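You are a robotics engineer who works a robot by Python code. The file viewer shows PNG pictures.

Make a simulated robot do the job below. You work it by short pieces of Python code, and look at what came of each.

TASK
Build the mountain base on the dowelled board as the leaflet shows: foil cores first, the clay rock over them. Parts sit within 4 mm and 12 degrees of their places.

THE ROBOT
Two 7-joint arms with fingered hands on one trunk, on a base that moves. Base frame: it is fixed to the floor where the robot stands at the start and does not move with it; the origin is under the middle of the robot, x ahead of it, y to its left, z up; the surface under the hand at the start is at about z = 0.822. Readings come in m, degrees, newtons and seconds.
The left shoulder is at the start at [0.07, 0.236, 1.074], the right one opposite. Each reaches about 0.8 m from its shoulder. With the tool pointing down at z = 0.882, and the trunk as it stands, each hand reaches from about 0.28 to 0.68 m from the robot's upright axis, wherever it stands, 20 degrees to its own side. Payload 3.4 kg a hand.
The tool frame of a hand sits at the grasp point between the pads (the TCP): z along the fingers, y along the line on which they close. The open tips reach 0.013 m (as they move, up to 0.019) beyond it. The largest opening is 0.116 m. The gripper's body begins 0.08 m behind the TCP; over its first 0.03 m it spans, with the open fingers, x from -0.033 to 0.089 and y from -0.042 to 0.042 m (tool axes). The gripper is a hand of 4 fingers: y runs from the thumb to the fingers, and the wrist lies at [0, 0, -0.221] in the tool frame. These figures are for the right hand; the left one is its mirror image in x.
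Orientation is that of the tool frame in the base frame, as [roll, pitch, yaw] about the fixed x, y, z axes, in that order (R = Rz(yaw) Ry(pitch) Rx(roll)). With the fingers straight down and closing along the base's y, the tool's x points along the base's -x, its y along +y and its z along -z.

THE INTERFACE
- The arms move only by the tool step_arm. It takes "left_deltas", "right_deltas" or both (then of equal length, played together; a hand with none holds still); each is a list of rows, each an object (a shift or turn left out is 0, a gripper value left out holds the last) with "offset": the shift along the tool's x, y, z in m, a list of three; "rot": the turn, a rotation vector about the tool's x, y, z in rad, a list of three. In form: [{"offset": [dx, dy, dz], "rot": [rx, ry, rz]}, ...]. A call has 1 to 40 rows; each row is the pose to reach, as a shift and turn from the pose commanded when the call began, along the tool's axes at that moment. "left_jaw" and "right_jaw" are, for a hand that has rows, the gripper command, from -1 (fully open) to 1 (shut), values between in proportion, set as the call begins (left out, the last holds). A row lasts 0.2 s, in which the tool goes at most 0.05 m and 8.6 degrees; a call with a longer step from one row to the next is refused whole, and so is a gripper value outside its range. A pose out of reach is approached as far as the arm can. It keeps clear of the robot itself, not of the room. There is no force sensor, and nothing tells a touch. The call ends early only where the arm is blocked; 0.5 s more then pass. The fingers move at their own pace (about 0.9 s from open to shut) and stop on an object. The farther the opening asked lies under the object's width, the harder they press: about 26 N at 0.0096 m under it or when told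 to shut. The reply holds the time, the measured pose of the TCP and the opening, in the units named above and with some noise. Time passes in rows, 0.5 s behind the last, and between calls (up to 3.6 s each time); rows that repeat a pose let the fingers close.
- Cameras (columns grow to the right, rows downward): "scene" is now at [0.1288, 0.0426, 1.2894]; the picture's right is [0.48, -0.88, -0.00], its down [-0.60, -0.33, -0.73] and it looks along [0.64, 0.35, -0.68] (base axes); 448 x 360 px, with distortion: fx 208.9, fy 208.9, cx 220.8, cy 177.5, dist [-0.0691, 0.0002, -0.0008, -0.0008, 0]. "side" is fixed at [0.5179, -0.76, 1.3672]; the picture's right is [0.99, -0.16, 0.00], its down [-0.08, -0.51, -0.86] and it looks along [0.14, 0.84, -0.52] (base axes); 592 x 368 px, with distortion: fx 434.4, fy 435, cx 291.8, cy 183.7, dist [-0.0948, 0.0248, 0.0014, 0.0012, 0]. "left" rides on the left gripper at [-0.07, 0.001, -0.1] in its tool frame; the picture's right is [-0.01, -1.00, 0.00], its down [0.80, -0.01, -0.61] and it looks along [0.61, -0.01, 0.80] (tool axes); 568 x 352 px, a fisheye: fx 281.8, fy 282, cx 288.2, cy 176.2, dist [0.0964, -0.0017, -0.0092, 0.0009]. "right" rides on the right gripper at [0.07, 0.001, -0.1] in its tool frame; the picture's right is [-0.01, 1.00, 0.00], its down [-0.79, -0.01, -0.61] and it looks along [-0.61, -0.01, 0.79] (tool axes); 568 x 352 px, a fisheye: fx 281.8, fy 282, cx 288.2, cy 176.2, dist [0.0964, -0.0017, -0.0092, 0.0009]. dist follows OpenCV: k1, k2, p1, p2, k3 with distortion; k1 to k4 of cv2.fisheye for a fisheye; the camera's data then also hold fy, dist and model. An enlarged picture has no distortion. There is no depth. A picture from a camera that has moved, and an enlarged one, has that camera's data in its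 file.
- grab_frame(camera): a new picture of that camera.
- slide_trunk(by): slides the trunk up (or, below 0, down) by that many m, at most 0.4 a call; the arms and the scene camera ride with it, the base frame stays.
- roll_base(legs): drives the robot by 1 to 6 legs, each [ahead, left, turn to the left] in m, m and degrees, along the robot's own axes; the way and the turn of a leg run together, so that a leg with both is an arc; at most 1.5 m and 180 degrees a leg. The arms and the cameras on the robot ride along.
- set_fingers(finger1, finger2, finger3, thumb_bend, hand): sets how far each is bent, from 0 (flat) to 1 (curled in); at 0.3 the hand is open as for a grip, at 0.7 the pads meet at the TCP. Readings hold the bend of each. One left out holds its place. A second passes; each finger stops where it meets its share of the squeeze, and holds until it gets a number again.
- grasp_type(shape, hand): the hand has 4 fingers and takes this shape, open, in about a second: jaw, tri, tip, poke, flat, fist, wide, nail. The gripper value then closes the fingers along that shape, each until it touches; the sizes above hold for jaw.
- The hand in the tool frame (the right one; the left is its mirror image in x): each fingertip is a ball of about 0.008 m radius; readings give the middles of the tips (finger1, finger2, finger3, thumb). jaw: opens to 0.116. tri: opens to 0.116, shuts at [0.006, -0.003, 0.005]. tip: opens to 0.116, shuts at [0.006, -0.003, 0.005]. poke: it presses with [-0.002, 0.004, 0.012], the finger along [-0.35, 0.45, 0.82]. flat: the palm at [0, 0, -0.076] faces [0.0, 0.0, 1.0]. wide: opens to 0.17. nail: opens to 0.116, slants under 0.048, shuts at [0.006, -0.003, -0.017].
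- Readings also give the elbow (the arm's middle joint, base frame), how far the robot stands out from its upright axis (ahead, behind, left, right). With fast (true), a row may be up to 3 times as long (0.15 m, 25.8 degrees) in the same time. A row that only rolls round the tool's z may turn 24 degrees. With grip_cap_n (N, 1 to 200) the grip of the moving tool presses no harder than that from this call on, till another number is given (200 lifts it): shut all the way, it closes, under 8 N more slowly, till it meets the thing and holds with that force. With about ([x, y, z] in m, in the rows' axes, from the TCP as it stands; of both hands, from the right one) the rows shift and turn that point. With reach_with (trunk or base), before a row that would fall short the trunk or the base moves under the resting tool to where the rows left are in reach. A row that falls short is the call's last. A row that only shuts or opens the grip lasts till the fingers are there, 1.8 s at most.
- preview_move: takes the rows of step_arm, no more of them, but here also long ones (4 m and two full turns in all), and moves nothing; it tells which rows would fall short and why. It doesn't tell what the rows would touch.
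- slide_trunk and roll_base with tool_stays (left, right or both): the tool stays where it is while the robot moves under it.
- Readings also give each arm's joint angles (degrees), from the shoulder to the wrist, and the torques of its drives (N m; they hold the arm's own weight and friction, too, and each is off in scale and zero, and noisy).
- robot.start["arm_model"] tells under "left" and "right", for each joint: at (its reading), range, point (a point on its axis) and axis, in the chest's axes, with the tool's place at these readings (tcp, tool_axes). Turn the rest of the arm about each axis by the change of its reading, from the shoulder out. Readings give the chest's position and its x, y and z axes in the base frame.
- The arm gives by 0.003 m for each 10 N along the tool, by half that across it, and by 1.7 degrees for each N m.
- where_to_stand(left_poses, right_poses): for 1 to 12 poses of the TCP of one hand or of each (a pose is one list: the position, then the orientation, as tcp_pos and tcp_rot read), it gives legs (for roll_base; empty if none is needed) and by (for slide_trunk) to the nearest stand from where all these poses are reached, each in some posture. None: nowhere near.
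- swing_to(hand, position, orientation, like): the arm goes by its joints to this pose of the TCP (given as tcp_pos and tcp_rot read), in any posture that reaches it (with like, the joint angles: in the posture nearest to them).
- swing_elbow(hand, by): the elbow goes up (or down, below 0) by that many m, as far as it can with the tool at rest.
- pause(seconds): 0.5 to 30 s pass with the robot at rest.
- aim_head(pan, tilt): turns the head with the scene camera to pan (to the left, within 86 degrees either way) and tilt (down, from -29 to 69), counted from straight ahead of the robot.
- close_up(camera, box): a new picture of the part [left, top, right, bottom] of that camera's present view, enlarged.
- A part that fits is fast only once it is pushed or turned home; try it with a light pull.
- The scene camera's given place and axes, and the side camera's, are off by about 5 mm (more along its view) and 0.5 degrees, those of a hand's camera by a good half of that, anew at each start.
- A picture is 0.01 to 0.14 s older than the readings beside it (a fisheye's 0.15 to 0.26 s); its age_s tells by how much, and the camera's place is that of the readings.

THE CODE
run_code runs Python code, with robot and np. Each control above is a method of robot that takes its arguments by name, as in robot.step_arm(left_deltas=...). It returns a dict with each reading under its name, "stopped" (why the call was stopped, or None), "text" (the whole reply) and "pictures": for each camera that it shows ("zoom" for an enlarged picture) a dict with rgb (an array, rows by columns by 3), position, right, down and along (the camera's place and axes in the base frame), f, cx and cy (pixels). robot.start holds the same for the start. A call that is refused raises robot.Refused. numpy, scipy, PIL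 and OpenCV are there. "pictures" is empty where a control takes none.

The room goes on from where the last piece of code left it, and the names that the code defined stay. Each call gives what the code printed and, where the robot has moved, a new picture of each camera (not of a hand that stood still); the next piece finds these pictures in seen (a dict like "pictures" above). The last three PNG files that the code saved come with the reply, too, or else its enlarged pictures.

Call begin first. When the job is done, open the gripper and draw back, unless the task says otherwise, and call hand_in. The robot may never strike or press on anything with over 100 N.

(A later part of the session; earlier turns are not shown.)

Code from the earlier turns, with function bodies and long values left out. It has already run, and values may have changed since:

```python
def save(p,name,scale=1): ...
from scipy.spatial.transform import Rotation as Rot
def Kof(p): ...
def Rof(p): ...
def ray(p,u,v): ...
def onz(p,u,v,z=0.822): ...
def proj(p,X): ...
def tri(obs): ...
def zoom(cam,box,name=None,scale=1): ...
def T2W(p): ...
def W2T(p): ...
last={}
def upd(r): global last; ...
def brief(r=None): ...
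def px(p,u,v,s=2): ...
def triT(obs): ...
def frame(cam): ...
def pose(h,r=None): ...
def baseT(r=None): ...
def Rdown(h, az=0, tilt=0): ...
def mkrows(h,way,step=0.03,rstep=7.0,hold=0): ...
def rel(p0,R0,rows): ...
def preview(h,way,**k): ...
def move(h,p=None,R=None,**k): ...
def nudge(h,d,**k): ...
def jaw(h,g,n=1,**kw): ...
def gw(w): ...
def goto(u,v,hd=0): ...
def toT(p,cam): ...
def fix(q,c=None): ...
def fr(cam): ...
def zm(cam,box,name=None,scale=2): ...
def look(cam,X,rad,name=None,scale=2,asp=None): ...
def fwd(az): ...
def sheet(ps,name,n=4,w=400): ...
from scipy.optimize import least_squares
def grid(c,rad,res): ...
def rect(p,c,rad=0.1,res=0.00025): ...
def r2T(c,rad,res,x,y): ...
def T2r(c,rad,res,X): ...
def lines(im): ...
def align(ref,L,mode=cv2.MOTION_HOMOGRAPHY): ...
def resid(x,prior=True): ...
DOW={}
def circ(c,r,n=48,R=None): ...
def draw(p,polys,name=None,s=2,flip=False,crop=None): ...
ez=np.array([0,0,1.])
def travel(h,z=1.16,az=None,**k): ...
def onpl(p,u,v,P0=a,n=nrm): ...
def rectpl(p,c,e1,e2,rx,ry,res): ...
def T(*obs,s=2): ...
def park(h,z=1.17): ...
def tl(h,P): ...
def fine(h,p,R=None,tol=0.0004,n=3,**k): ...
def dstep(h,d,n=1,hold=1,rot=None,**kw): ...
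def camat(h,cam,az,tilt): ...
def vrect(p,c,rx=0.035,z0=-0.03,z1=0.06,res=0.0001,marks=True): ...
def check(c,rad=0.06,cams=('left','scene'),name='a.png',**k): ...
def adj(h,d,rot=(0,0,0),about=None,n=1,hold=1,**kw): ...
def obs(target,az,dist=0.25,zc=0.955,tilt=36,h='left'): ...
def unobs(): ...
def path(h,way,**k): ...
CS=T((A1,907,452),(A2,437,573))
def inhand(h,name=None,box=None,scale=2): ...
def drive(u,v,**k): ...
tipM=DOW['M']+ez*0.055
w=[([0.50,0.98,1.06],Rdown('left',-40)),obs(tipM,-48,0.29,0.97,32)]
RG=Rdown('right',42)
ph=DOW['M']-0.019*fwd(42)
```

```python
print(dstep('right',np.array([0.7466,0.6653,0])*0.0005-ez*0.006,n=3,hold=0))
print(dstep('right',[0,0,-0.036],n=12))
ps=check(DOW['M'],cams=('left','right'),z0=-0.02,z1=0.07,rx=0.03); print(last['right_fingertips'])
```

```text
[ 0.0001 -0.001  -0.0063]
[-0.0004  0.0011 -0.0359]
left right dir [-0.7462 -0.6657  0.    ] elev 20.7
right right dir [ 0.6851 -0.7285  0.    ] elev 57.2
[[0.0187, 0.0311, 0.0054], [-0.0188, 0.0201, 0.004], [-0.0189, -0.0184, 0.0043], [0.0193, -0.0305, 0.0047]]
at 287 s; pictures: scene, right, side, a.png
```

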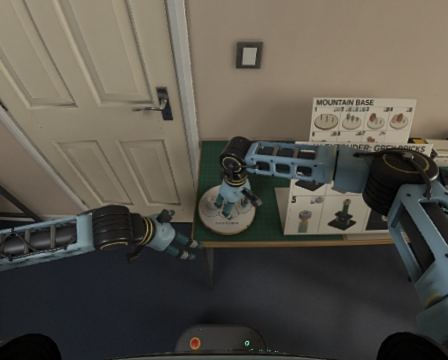

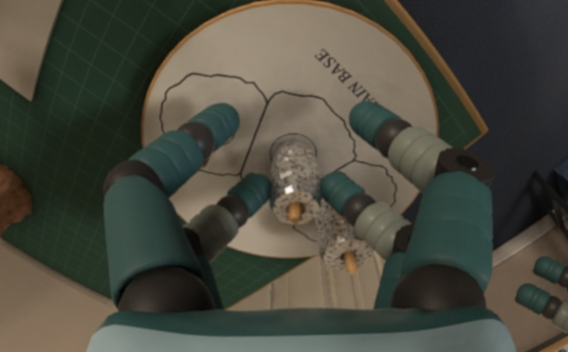

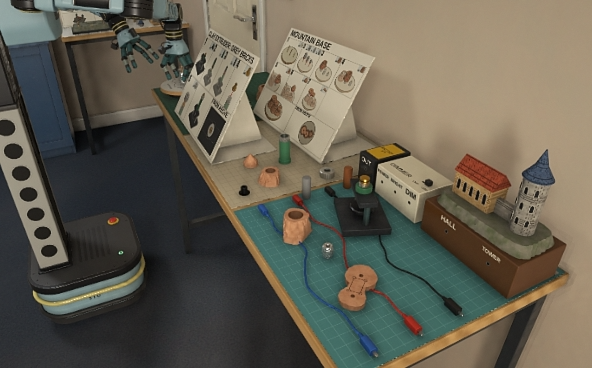

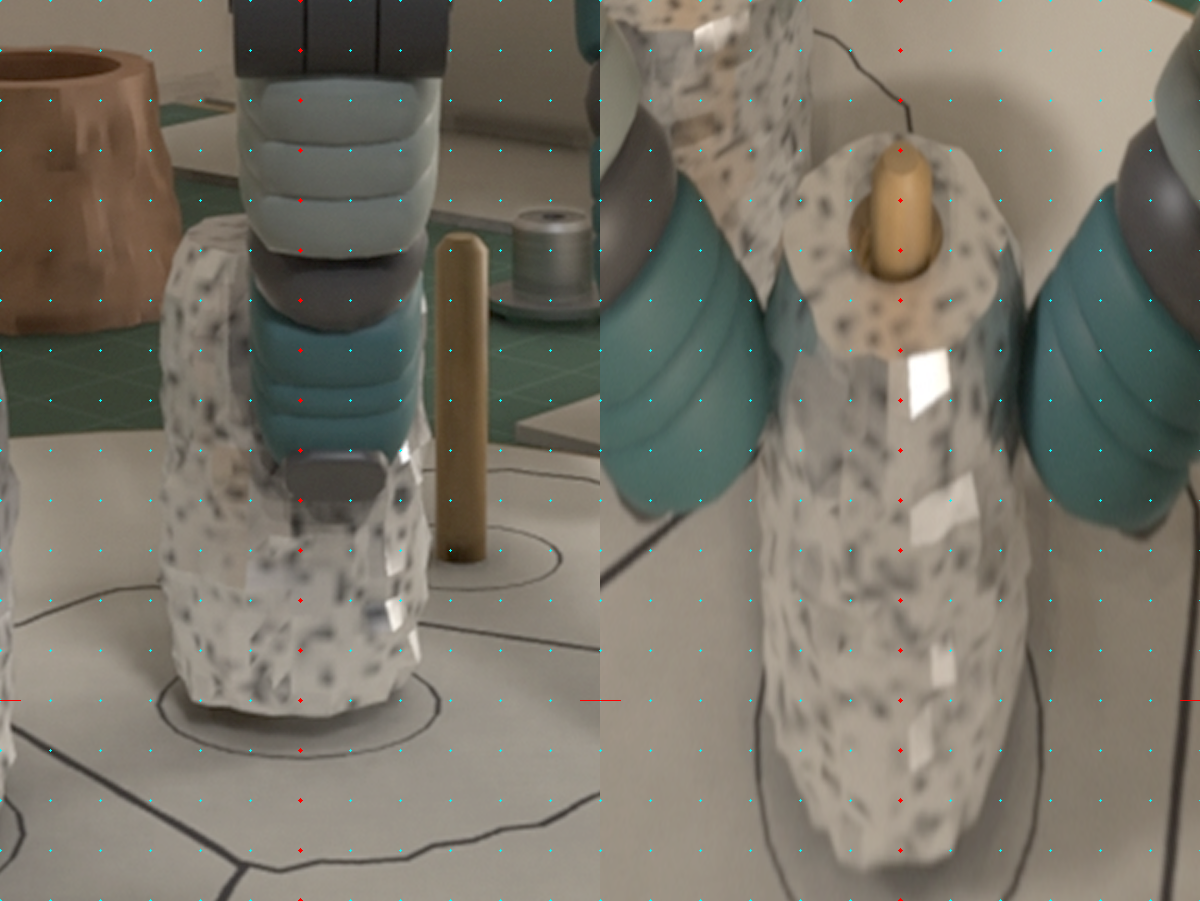

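```python
print(dstep('right',[0,0,-0.004],n=3,hold=2))
p1=look('left',DOW['M']+ez*0.015,0.06); i1,_=vrect(p1,DOW['M'],z0=-0.02,z1=0.07)
r=upd(robot.set_fingers(finger2=0.54,finger3=0.54,hand='right'))
print(dstep('right',[0,0,0.08],n=8)); brief()
p2=look('left',DOW['M']+ez*0.015,0.06); i2,_=vrect(p2,DOW['M'],z0=-0.02,z1=0.07)
save(np.hstack([i1,i2]),'a.png')
def unobs():
    b=baseT()
    w=[([0.52,b[1]+0.22,1.03],Rdown('left',-35,5)),([b[0]+0.36,b[1]+0.29,1.17],Rdown('left',0))]
    return path('left',w)
```

```text
[ 0.0004  0.0003 -0.0036]
[ 0.0008 -0.0002  0.0793]
t 290.7 stopped None base [-0.1244, 0.7345, 17.4] baseT [0.1048 0.7376] chest z 1.2447
  left T [0.4851 0.8429 0.9237] rpyT [179.8 -32.  -48.1] w 0.116 q [50.3, 65.0, -79.9, 136.3, 45.1, -54.9, -61.4]
  right T [0.5887 0.6952 0.9708] rpyT [-179.8   -0.1 -138. ] w 0.0473 q [87.9, 20.5, -96.1, 87.0, -91.7, 83.1, 114.8]
at 291 s; pictures: scene, right, side, a.png
```

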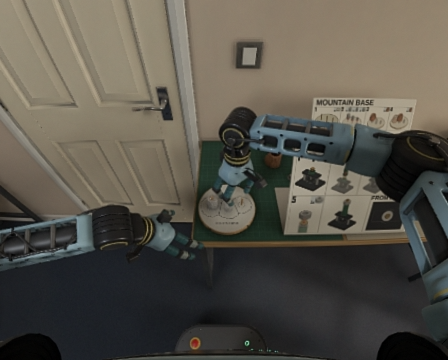

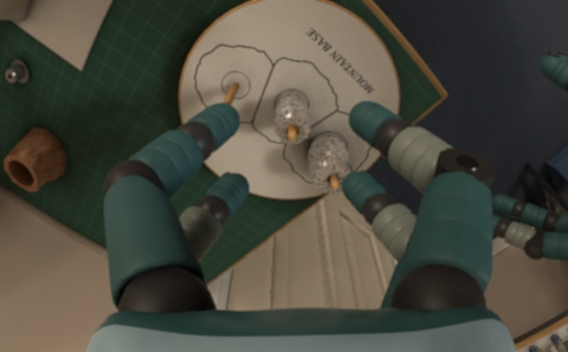

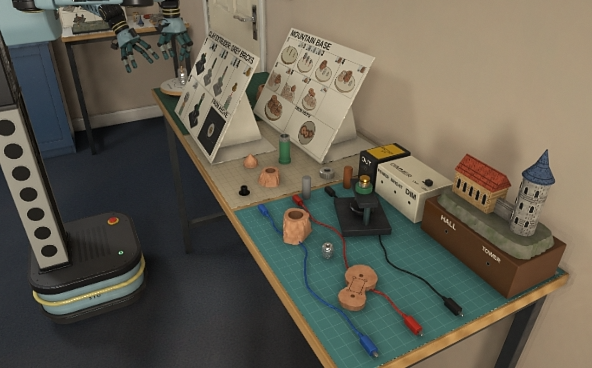

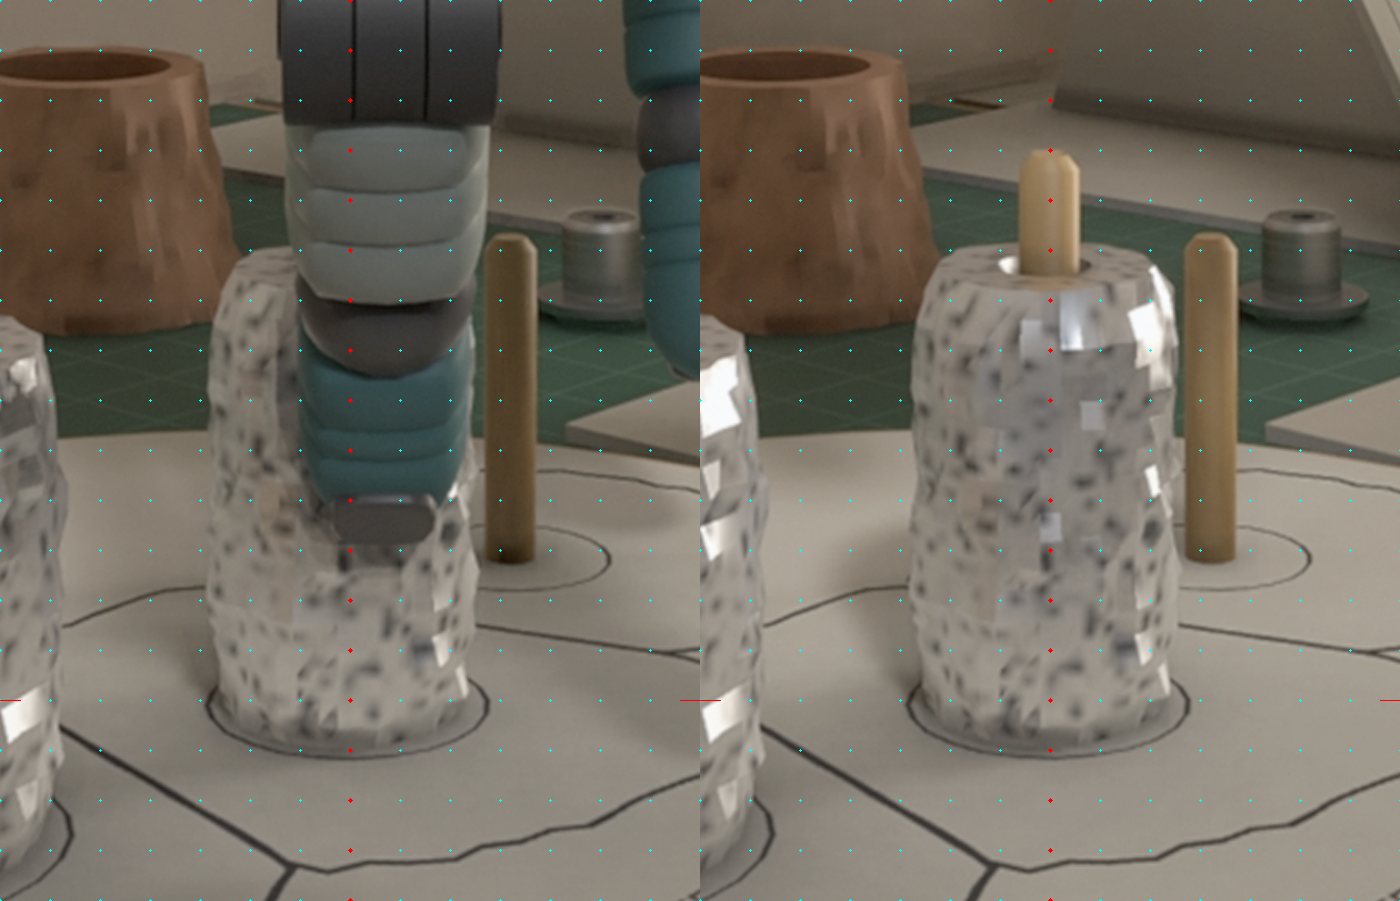

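```python
unobs()
move('right',[0.56,0.68,1.0]); jaw('right',gw(0.03),n=2); upd(robot.pause(seconds=1)); print(last['right_width'],last['right_fingertips'])
F1=zm('right',[205,75,385,245])
w_=last['right_width']/2+0.008
TP=np.array([[0.019,w_,0.005],[-0.019,w_,0.005],[-0.019,-w_,0.005],[0.019,-w_,0.005]])
def ballsil(p,c,r):
    d=c-p['position']; L=np.linalg.norm(d); d/=L; a=np.cross(d,[0.3,0.5,0.8]); a/=np.linalg.norm(a); return circ(c,r/np.sqrt(1-(r/L)**2),R=np.c_[a,np.cross(d,a),d])
draw(F1,[ballsil(F1,c_,0.0075) for c_ in tl('right',TP)],'a.png')
draw(F1,[ballsil(F1,c_,0.0075) for c_ in tl('right',TP+[0,0,0.0035])],'b.png')
```

```text
0.0302 [[0.0186, 0.0232, 0.0049], [-0.0185, 0.0233, 0.0046], [-0.0196, -0.0229, 0.0052], [0.0195, -0.023, 0.0051]]
at 298 s; pictures: scene, right, left, side, a.png, b.png
```

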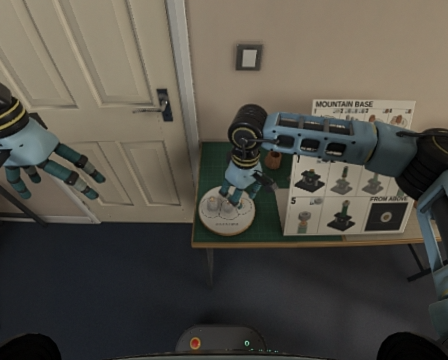

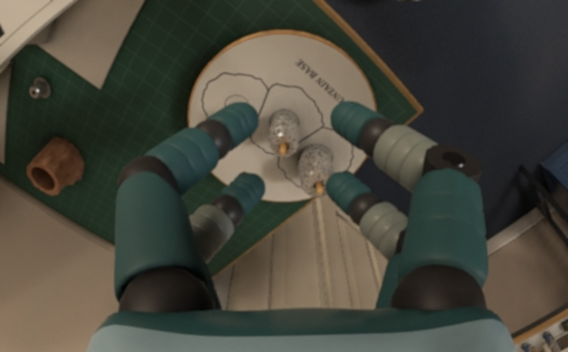

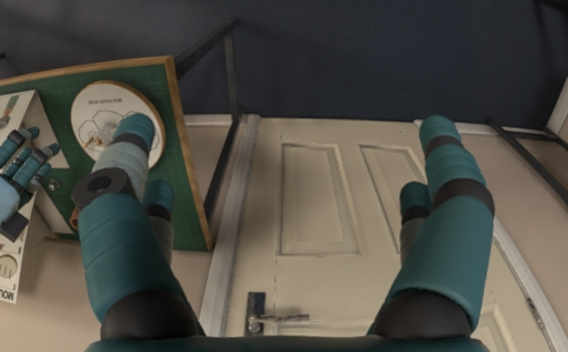

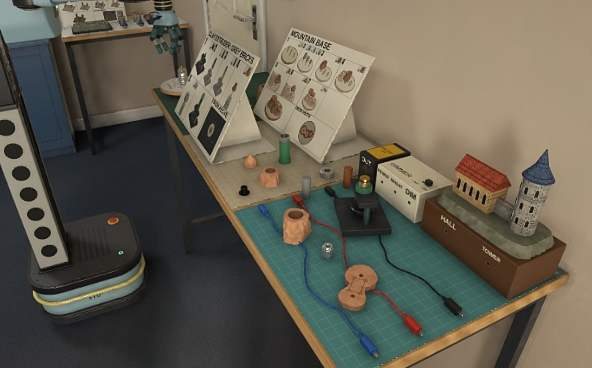

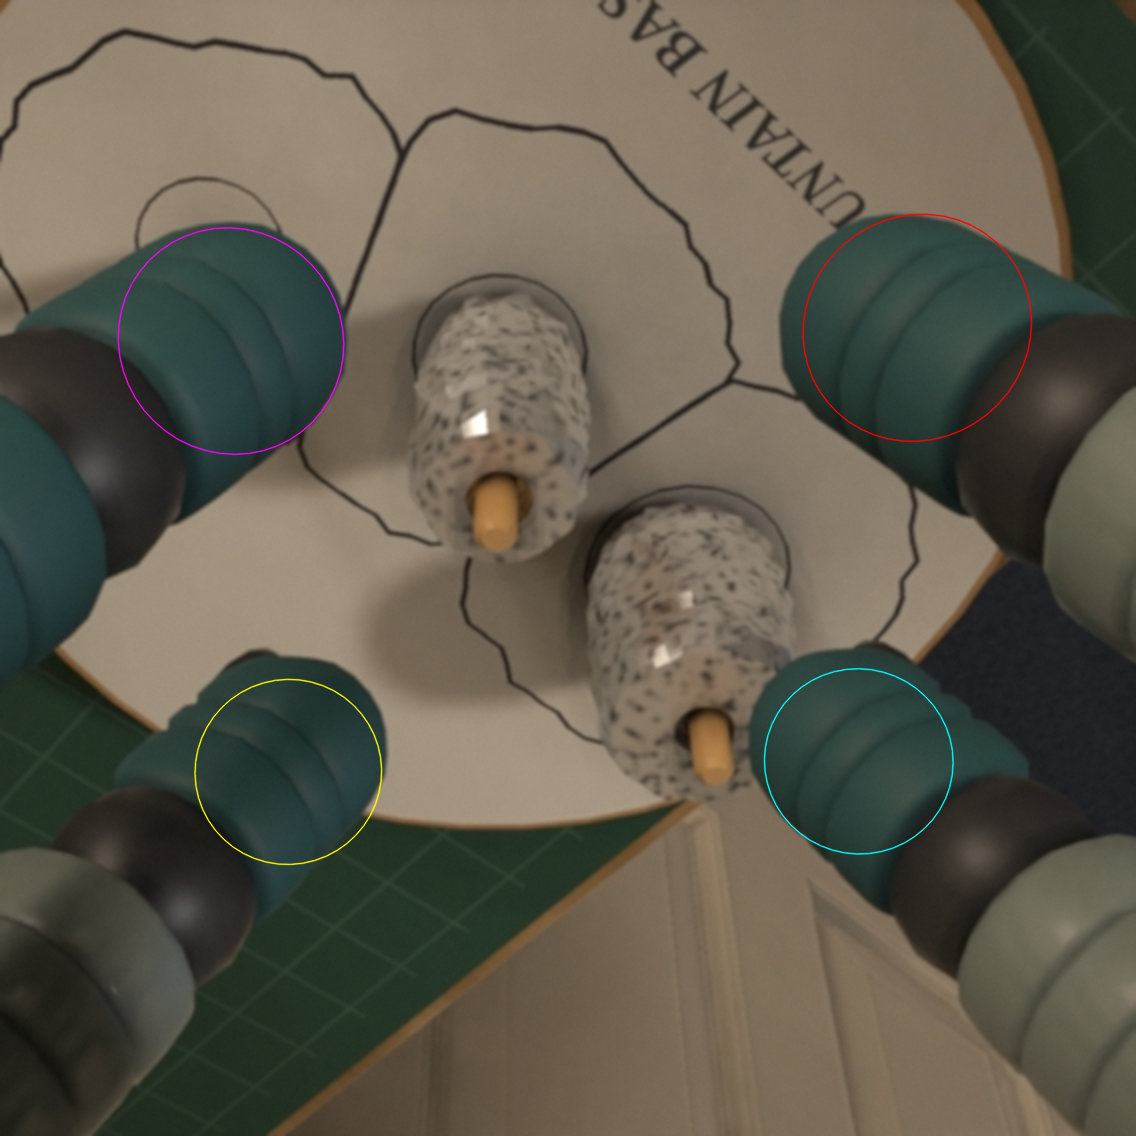

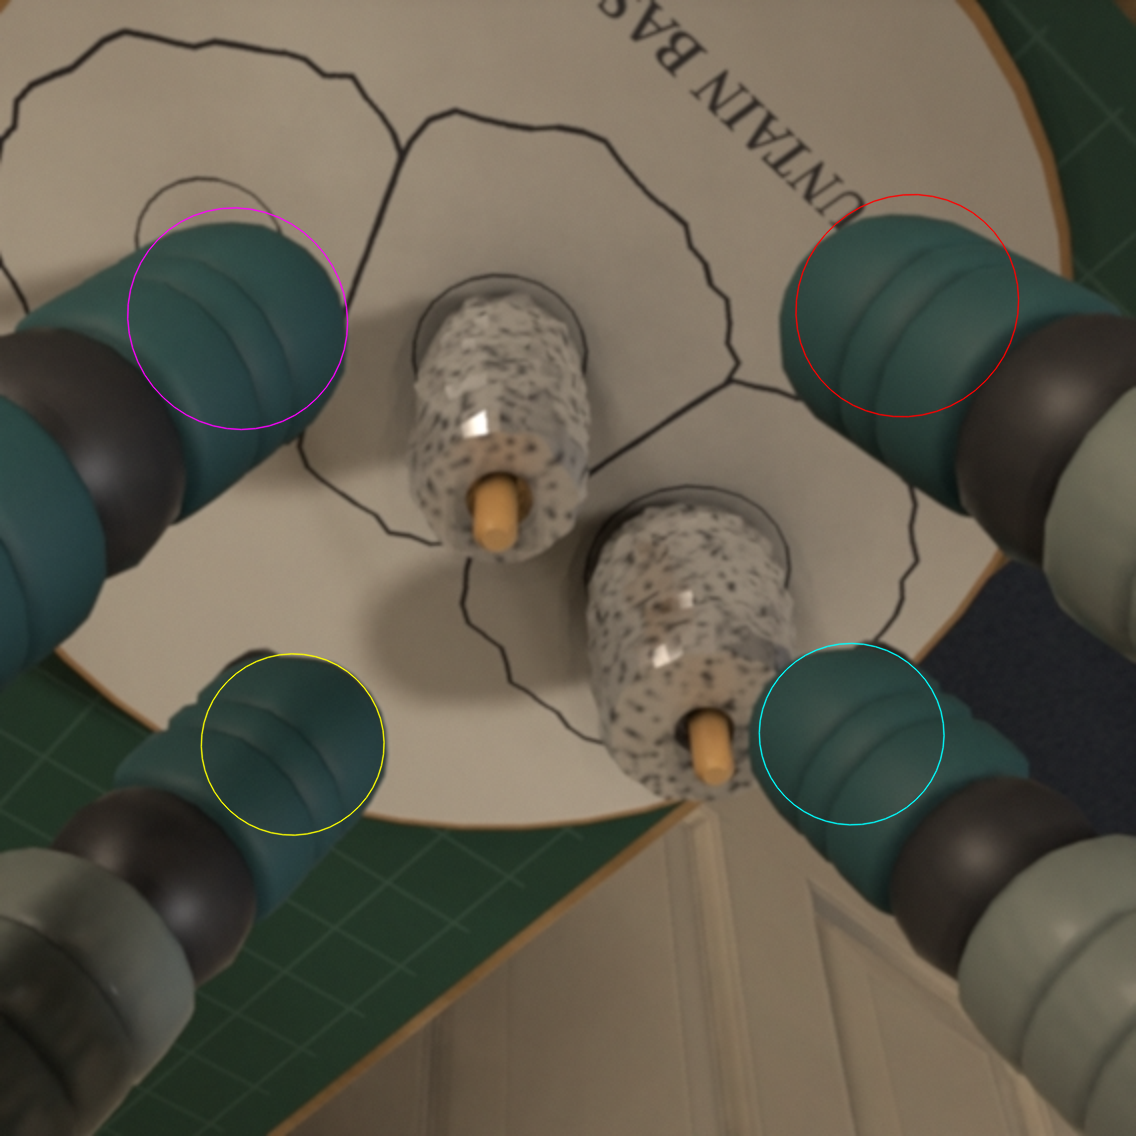

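```python
path('right',[([0.52,0.62,1.10],Rdown('right',60))]); park('right')
drive(0.12,-0.27)
upd(robot.aim_head(pan=-8,tilt=55))
cs=CS[0].copy(); RG=Rdown('right',90)
A2=look('scene',cs,0.04)
ph=cs-0.019*fwd(90)
path('right',[([0.58,-0.40,1.05],RG),([ph[0],ph[1],0.96],None),([ph[0],ph[1],0.885],None)],step=0.025,right_jaw=gw(0.038)); upd(robot.pause(seconds=1)); brief()
A1=look('right',cs,0.03); A3=look('scene',cs+ez*0.015,0.05)
pl=[circ(cs,0.009),circ(cs,0.0046),circ([cs[0],cs[1],0.8195],0.009)]
draw(A1,pl,'a.png'); draw(A2,pl,'b.png'); draw(A3,pl,'c.png')
```

```text
t 308.2 stopped None base [0.1969, -0.2041, 17.8] baseT [ 0.1255 -0.2543] chest z 1.2534
  left T [0.4865 0.0327 1.1699] rpyT [180.   -0.1   0.3] w 0.116 q [82.3, 73.1, -53.5, 123.6, 105.0, -115.2, -36.9]
  right T [ 0.4572 -0.5549  1.1685] rpyT [ 179.7   -0.2 -119.5] w 0.0302 q [106.0, 81.7, -77.3, 129.6, -69.0, 110.0, 81.8]
t 314.4 stopped None base [0.1969, -0.2042, 17.8] baseT [ 0.1255 -0.2544] chest z 1.256
  left T [0.4863 0.0331 1.1708] rpyT [180.   -0.1   0.3] w 0.116 q [82.0, 73.5, -53.6, 124.0, 104.8, -114.7, -36.9]
  right T [ 0.6095 -0.3595  0.8855] rpyT [-179.8    0.2  -90.2] w 0.0375 q [76.0, 29.6, -97.6, 88.5, -102.3, 75.0, 61.8]
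at 314 s; pictures: scene, right, left, side, a.png, b.png, c.png
```

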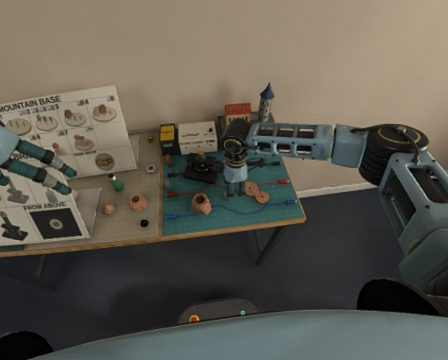

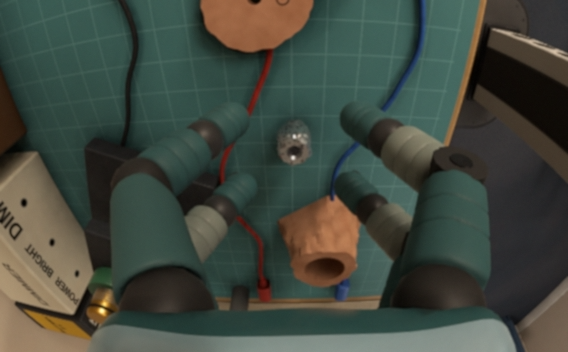

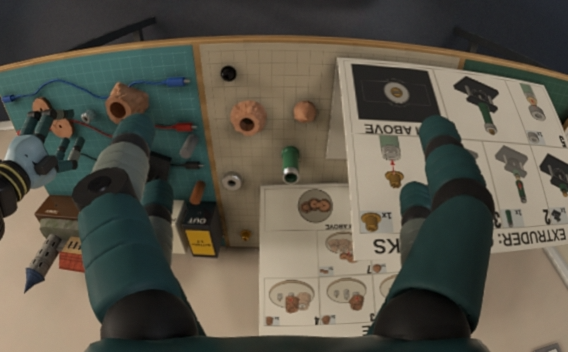

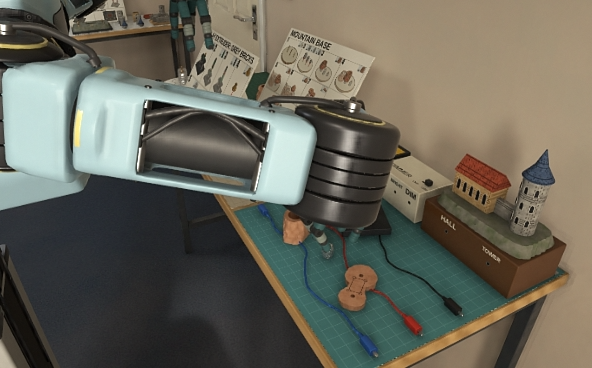

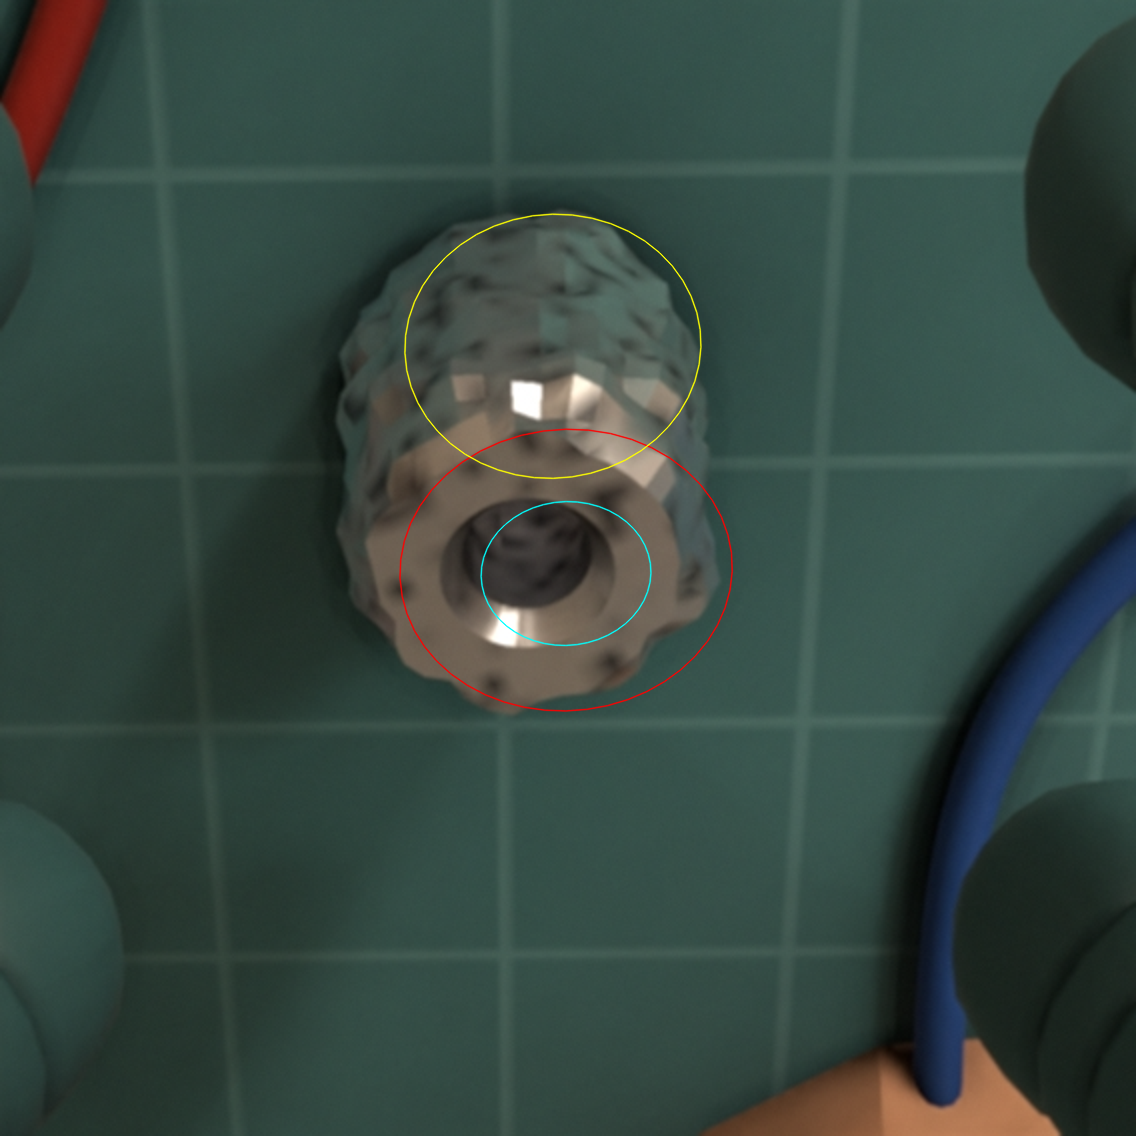

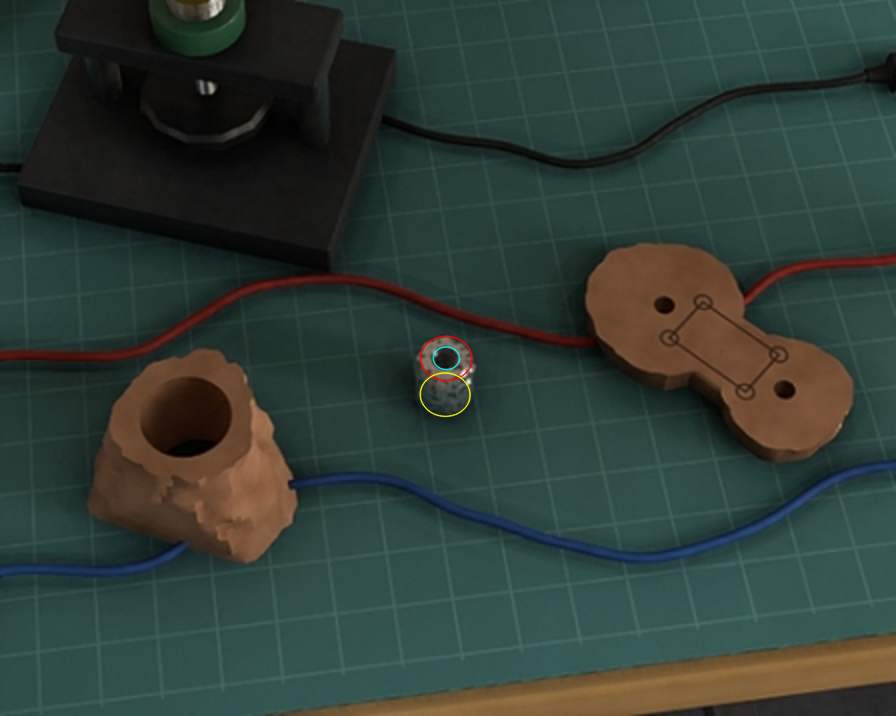

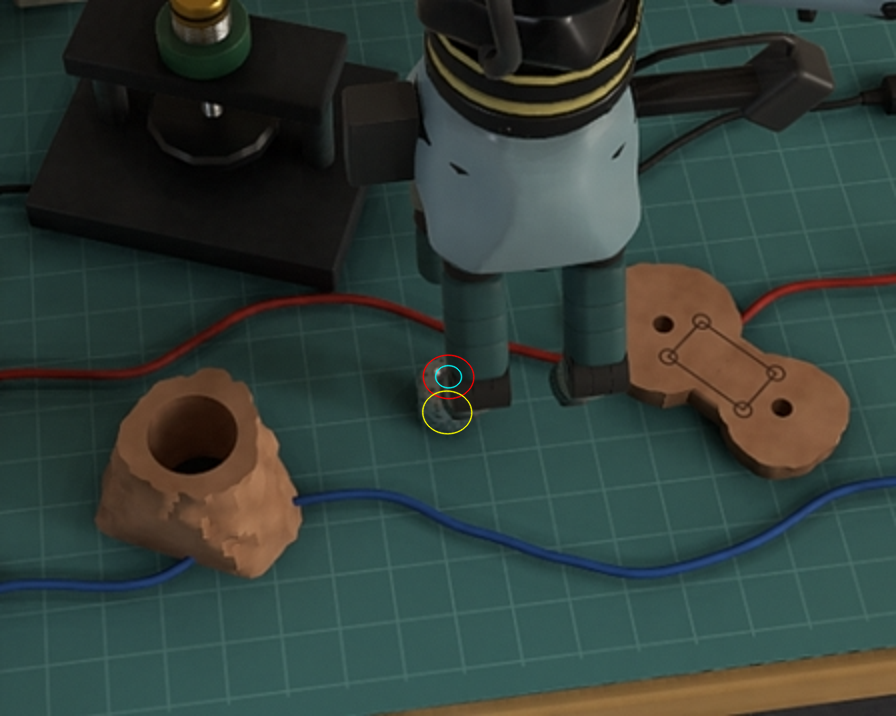

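```python
X,e=T((A1,528,573),(A2,445,359)); print(X,e)
cs=onz(*px(A1,528,573),0.8443); print(cs)
pg=cs-0.019*fwd(90); pg[2]=0.8435
move('right',pg,None,step=0.007,hold=1); brief()
A3=look('right',cs-ez*0.008,0.035); A4=look('scene',cs,0.05)
tips=[tl('right',[[-0.019,0.027,0.006],[-0.019,-0.027,0.006]])]
draw(A3,tips+[circ(cs,0.0046)],'a.png'); draw(A4,tips+[circ(cs,0.0046)],'b.png')
```

```text
[ 0.6096 -0.34    0.8428] [0.8 0.8]
[ 0.6101 -0.3403  0.8443]
t 316.4 stopped None base [0.1969, -0.2042, 17.8] baseT [ 0.1255 -0.2544] chest z 1.256
  left T [0.4862 0.0332 1.1708] rpyT [180.   -0.1   0.3] w 0.116 q [82.0, 73.5, -53.6, 124.0, 104.8, -114.7, -36.9]
  right T [ 0.6097 -0.3597  0.8449] rpyT [-179.8    0.2  -90.3] w 0.0375 q [71.9, 27.1, -99.3, 83.1, -104.8, 70.8, 60.4]
at 316 s; pictures: scene, right, side, a.png, b.png
```

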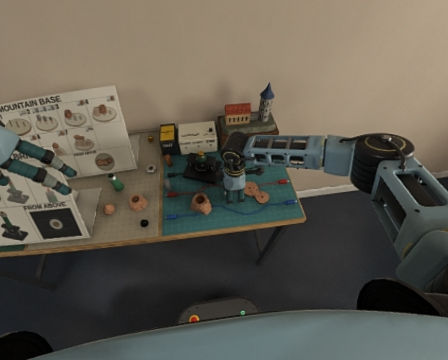

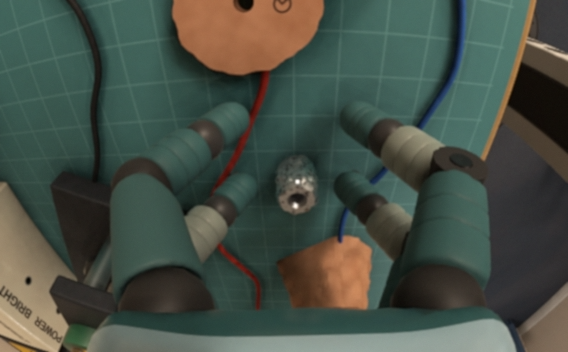

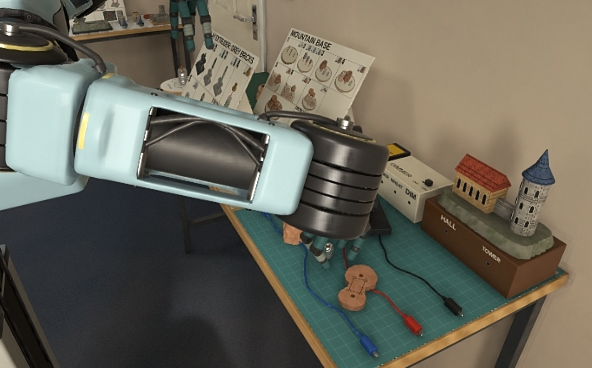

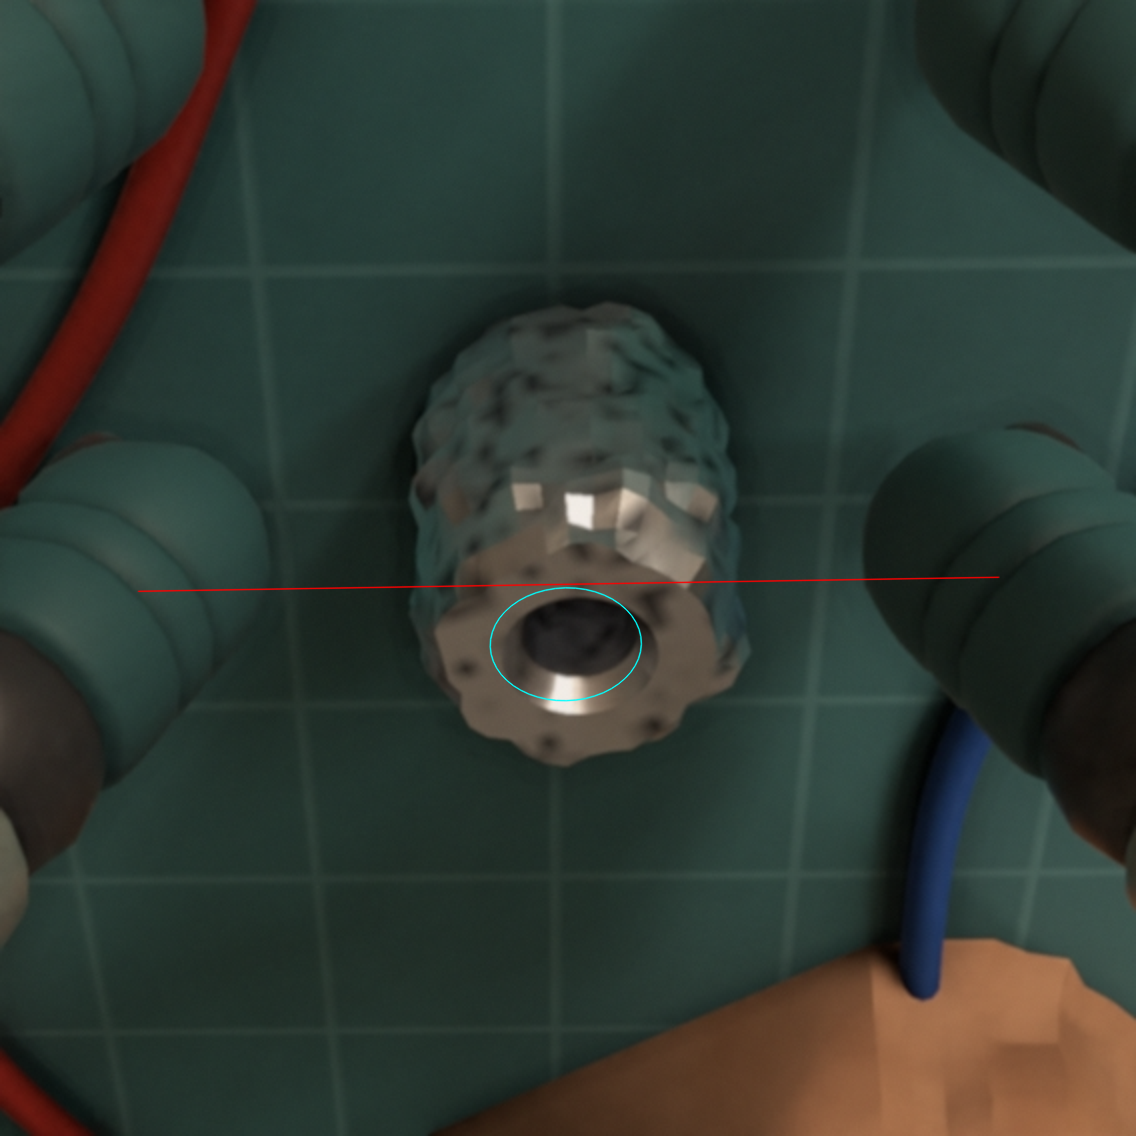

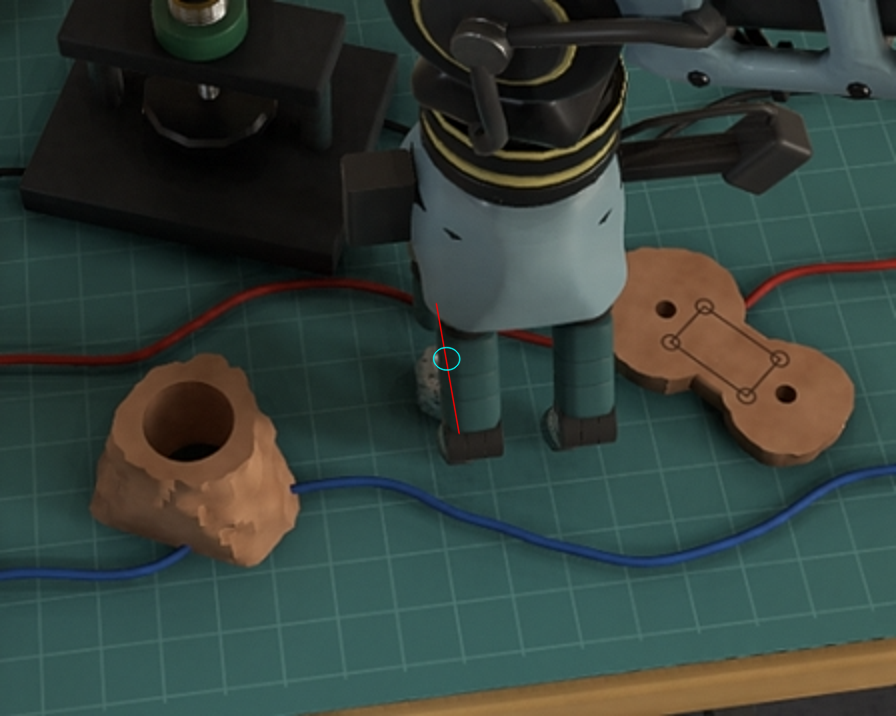

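```python
def pnp_fix(p,X,uv,s=2):
    uv=(np.array(uv,float)+.5)/s-.5; X=np.array(X,float)
    def f(c):
        q=dict(p); R=Rof(p)@Rot.from_rotvec(c[:3]).as_matrix(); q['right'],q['down'],q['along']=R.T; q['position']=p['position']+c[3:]; return q
    s_=least_squares(lambda c:np.r_[(proj(f(c),X)-uv).ravel()/0.5,c[:3]/0.004,c[3:]/0.01],np.zeros(6),x_scale=0.001)
    return f(s_.x),s_.x,np.abs(s_.fun[:-6]).mean()*0.5
g1={(-1,0):(163,178),(0,0):(501,173),(1,0):(840,167),(-1,1):(186,470),(1,1):(820,462),(-1,2):(208,727),(0,2):(504,723),(1,2):(803,718),(-1,3):(225,960),(0,3):(505,957),(1,3):(786,953)}
g3={(-1,0):(257,270),(0,0):(553,267),(1,0):(852,264),(-1,1):(279,505),(1,1):(838,499),(-1,2):(300,708),(0,2):(555,705),(1,2):(812,702),(-1,3):(319,880),(0,3):(556,878),(1,3):(795,875),(-1,4):(335,1032),(0,4):(558,1030),(1,4):(780,1028)}
O=onz(*px(A3,553,267),0.8195)
GX=lambda g:[O+np.array([-0.02*i,0.02*j,0]) for i,j in g]
q1,c1,e1_=pnp_fix(A1,GX(g1),list(g1.values())); q3,c3,e3=pnp_fix(A3,GX(g3),list(g3.values()))
print(np.degrees(c1[:3]),c1[3:],e1_); print(np.degrees(c3[:3]),c3[3:],e3)
X,e=T((q1,528,573),(q3,580,655)); print(X,e,'height',X[2]-0.8195)
Xc=Rof(q3).T@(X-q3['position']); Xw=A3['position']+Rof(A3)@Xc; p,R=pose('right'); print('in tool',R.T@(Xw-p))
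```

```text
[ 0.0901  0.2496 -0.2987] [-0.0002 -0.0002  0.0022] 0.4866950580086147
[-0.1623 -0.0914 -0.3779] [-0.0002 -0.0006  0.0001] 0.5739295985802215
[ 0.6092 -0.3396  0.8444] [0. 0.] height 0.024873510018624034
in tool [-0.0205  0.0006  0.0009]
at 316 s; pictures: none, as the robot has not moved
```

```python
print(dstep('right',fwd(90)*0.0016+np.array([-0.0005,0,-0.002]),grip_cap_n=12))
r=upd(robot.set_fingers(finger2=0.75,finger3=0.75,hand='right'))
r=upd(robot.pause(seconds=1)); print(r['right_width'],r['right_bend'],r['right_fingertips'])
H1=inhand('right')
print(dstep('right',[0,0,0.03],n=5)); H2=inhand('right'); print(last['right_fingertips'])
save(np.hstack([H1['rgb'],H2['rgb']]),'a.png',1.3)
```

```text
[-0.0006  0.001  -0.0027]
0.039 [0.57, 0.64, 0.64, 0.57] [[0.0188, 0.027, 0.0052], [-0.0189, 0.0166, 0.0038], [-0.0188, -0.0181, 0.0042], [0.019, -0.0268, 0.0057]]
[0.0004 0.0002 0.0289]
[[0.0188, 0.027, 0.0052], [-0.0189, 0.0166, 0.0038], [-0.0188, -0.0181, 0.0042], [0.019, -0.0268, 0.0057]]
at 320 s; pictures: scene, right, side, a.png
```

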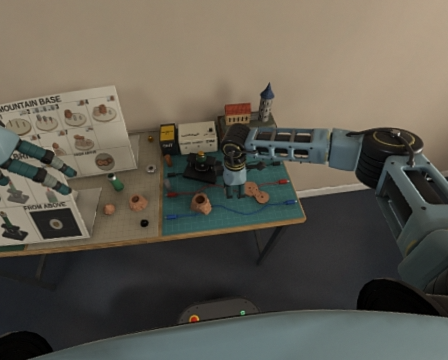

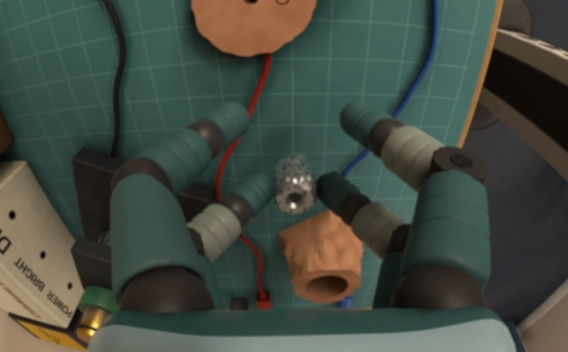

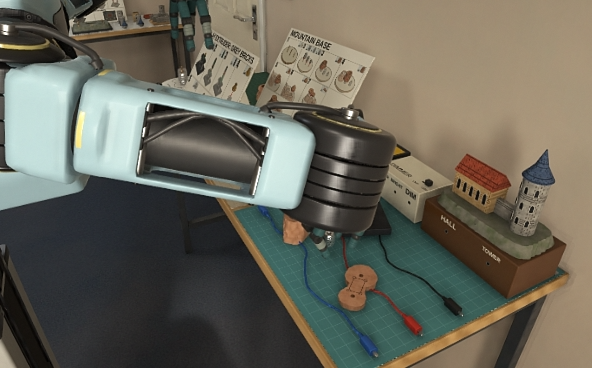

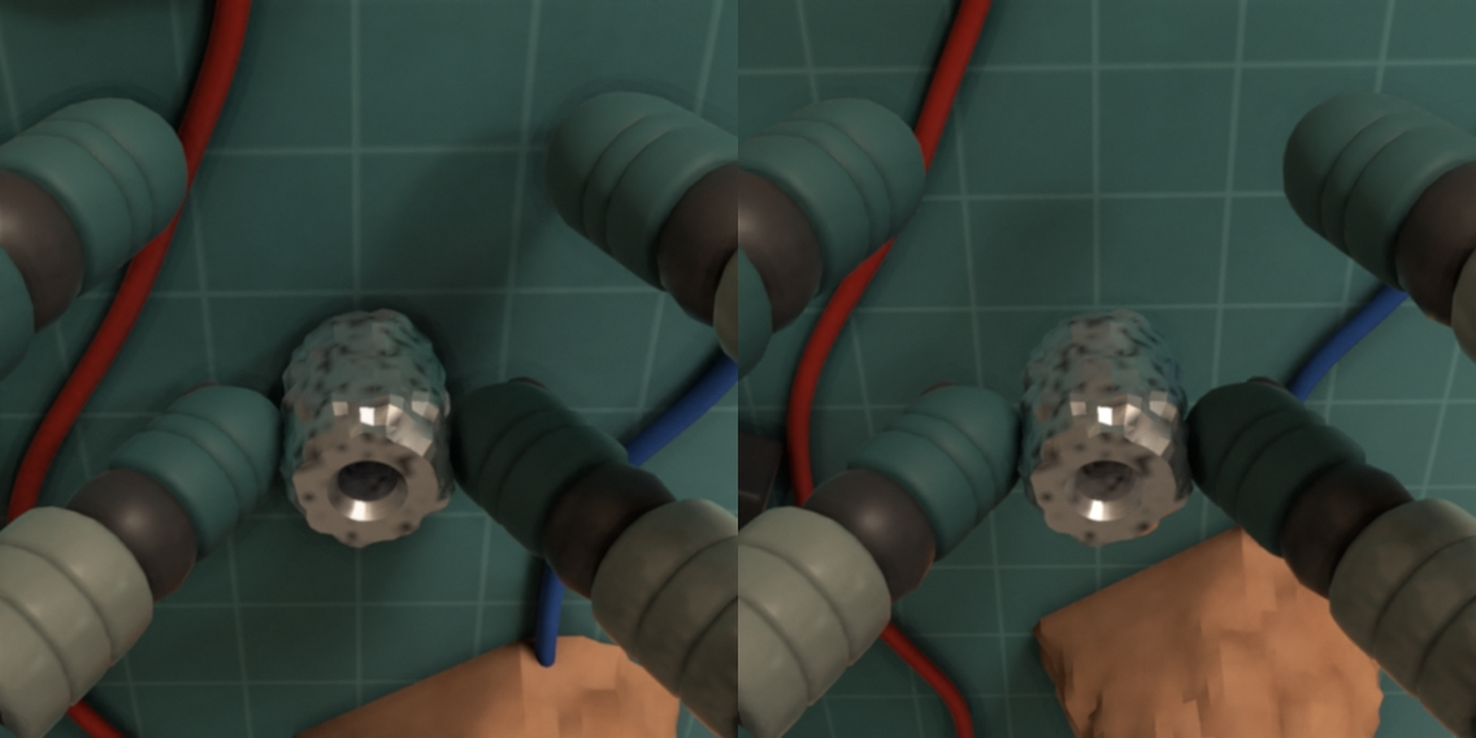

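```python
p,R=pose('right')
path('right',[([p[0],p[1],0.98],None),([0.56,-0.45,1.10],None),([0.50,-0.50,1.17],Rdown('right',58))],step=0.025)
drive(0.09,0.72)
upd(robot.aim_head(pan=0,tilt=50))
tipS=DOW['S']+ez*0.037
w=[([0.50,0.96,1.06],Rdown('left',-32)),obs(tipS,-32,0.27,0.96,28)]
t=preview('left',w); print(t); assert 'every row' in t
path('left',w)
RG=Rdown('right',58); ph=DOW['S']-0.019*fwd(58)
path('right',[([0.53,0.64,1.14],RG),([ph[0],ph[1],1.03],None),([ph[0],ph[1],0.921],None)],step=0.025); upd(robot.pause(seconds=1)); brief()
ps=check(tipS,cams=('left','right'),z0=-0.04,z1=0.05,rx=0.03)
```

```text
t 330.9 stopped None base [-0.1364, 0.7137, 18.4] baseT [0.087  0.7214] chest z 1.2561
  left T [0.4463 1.0123 1.1707] rpyT [179.9  -0.    0.5] w 0.116 q [81.9, 73.5, -53.7, 124.0, 104.7, -114.6, -37.0]
  right T [0.4613 0.4799 1.1708] rpyT [-179.9   -0.4 -121.7] w 0.039 q [102.9, 65.9, -77.3, 122.1, -71.9, 107.9, 91.7]
every row is in reach
left fingertips at the last pose, as now bent (base frame): [[0.203, 0.803, 0.89], [0.235, 0.794, 0.908], [0.268, 0.922, 0.908], [0.235, 0.93, 0.89]]
t 340.8 stopped None base [-0.1364, 0.7138, 18.4] baseT [0.0871 0.7215] chest z 1.2548
  left T [0.4844 0.7493 0.9035] rpyT [-179.7  -28.   -32. ] w 0.116 q [49.8, 38.0, -83.7, 124.3, 30.7, -74.8, -35.8]
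  right T [0.6102 0.6495 0.9215] rpyT [-180.     0.  -121.6] w 0.039 q [80.0, 20.5, -95.8, 75.8, -97.1, 78.7, 88.5]
left right dir [-0.5319 -0.8468  0.    ] elev 13.3
right right dir [ 0.863  -0.5052  0.    ] elev 56.7
at 341 s; pictures: scene, right, left, side, a.png
```

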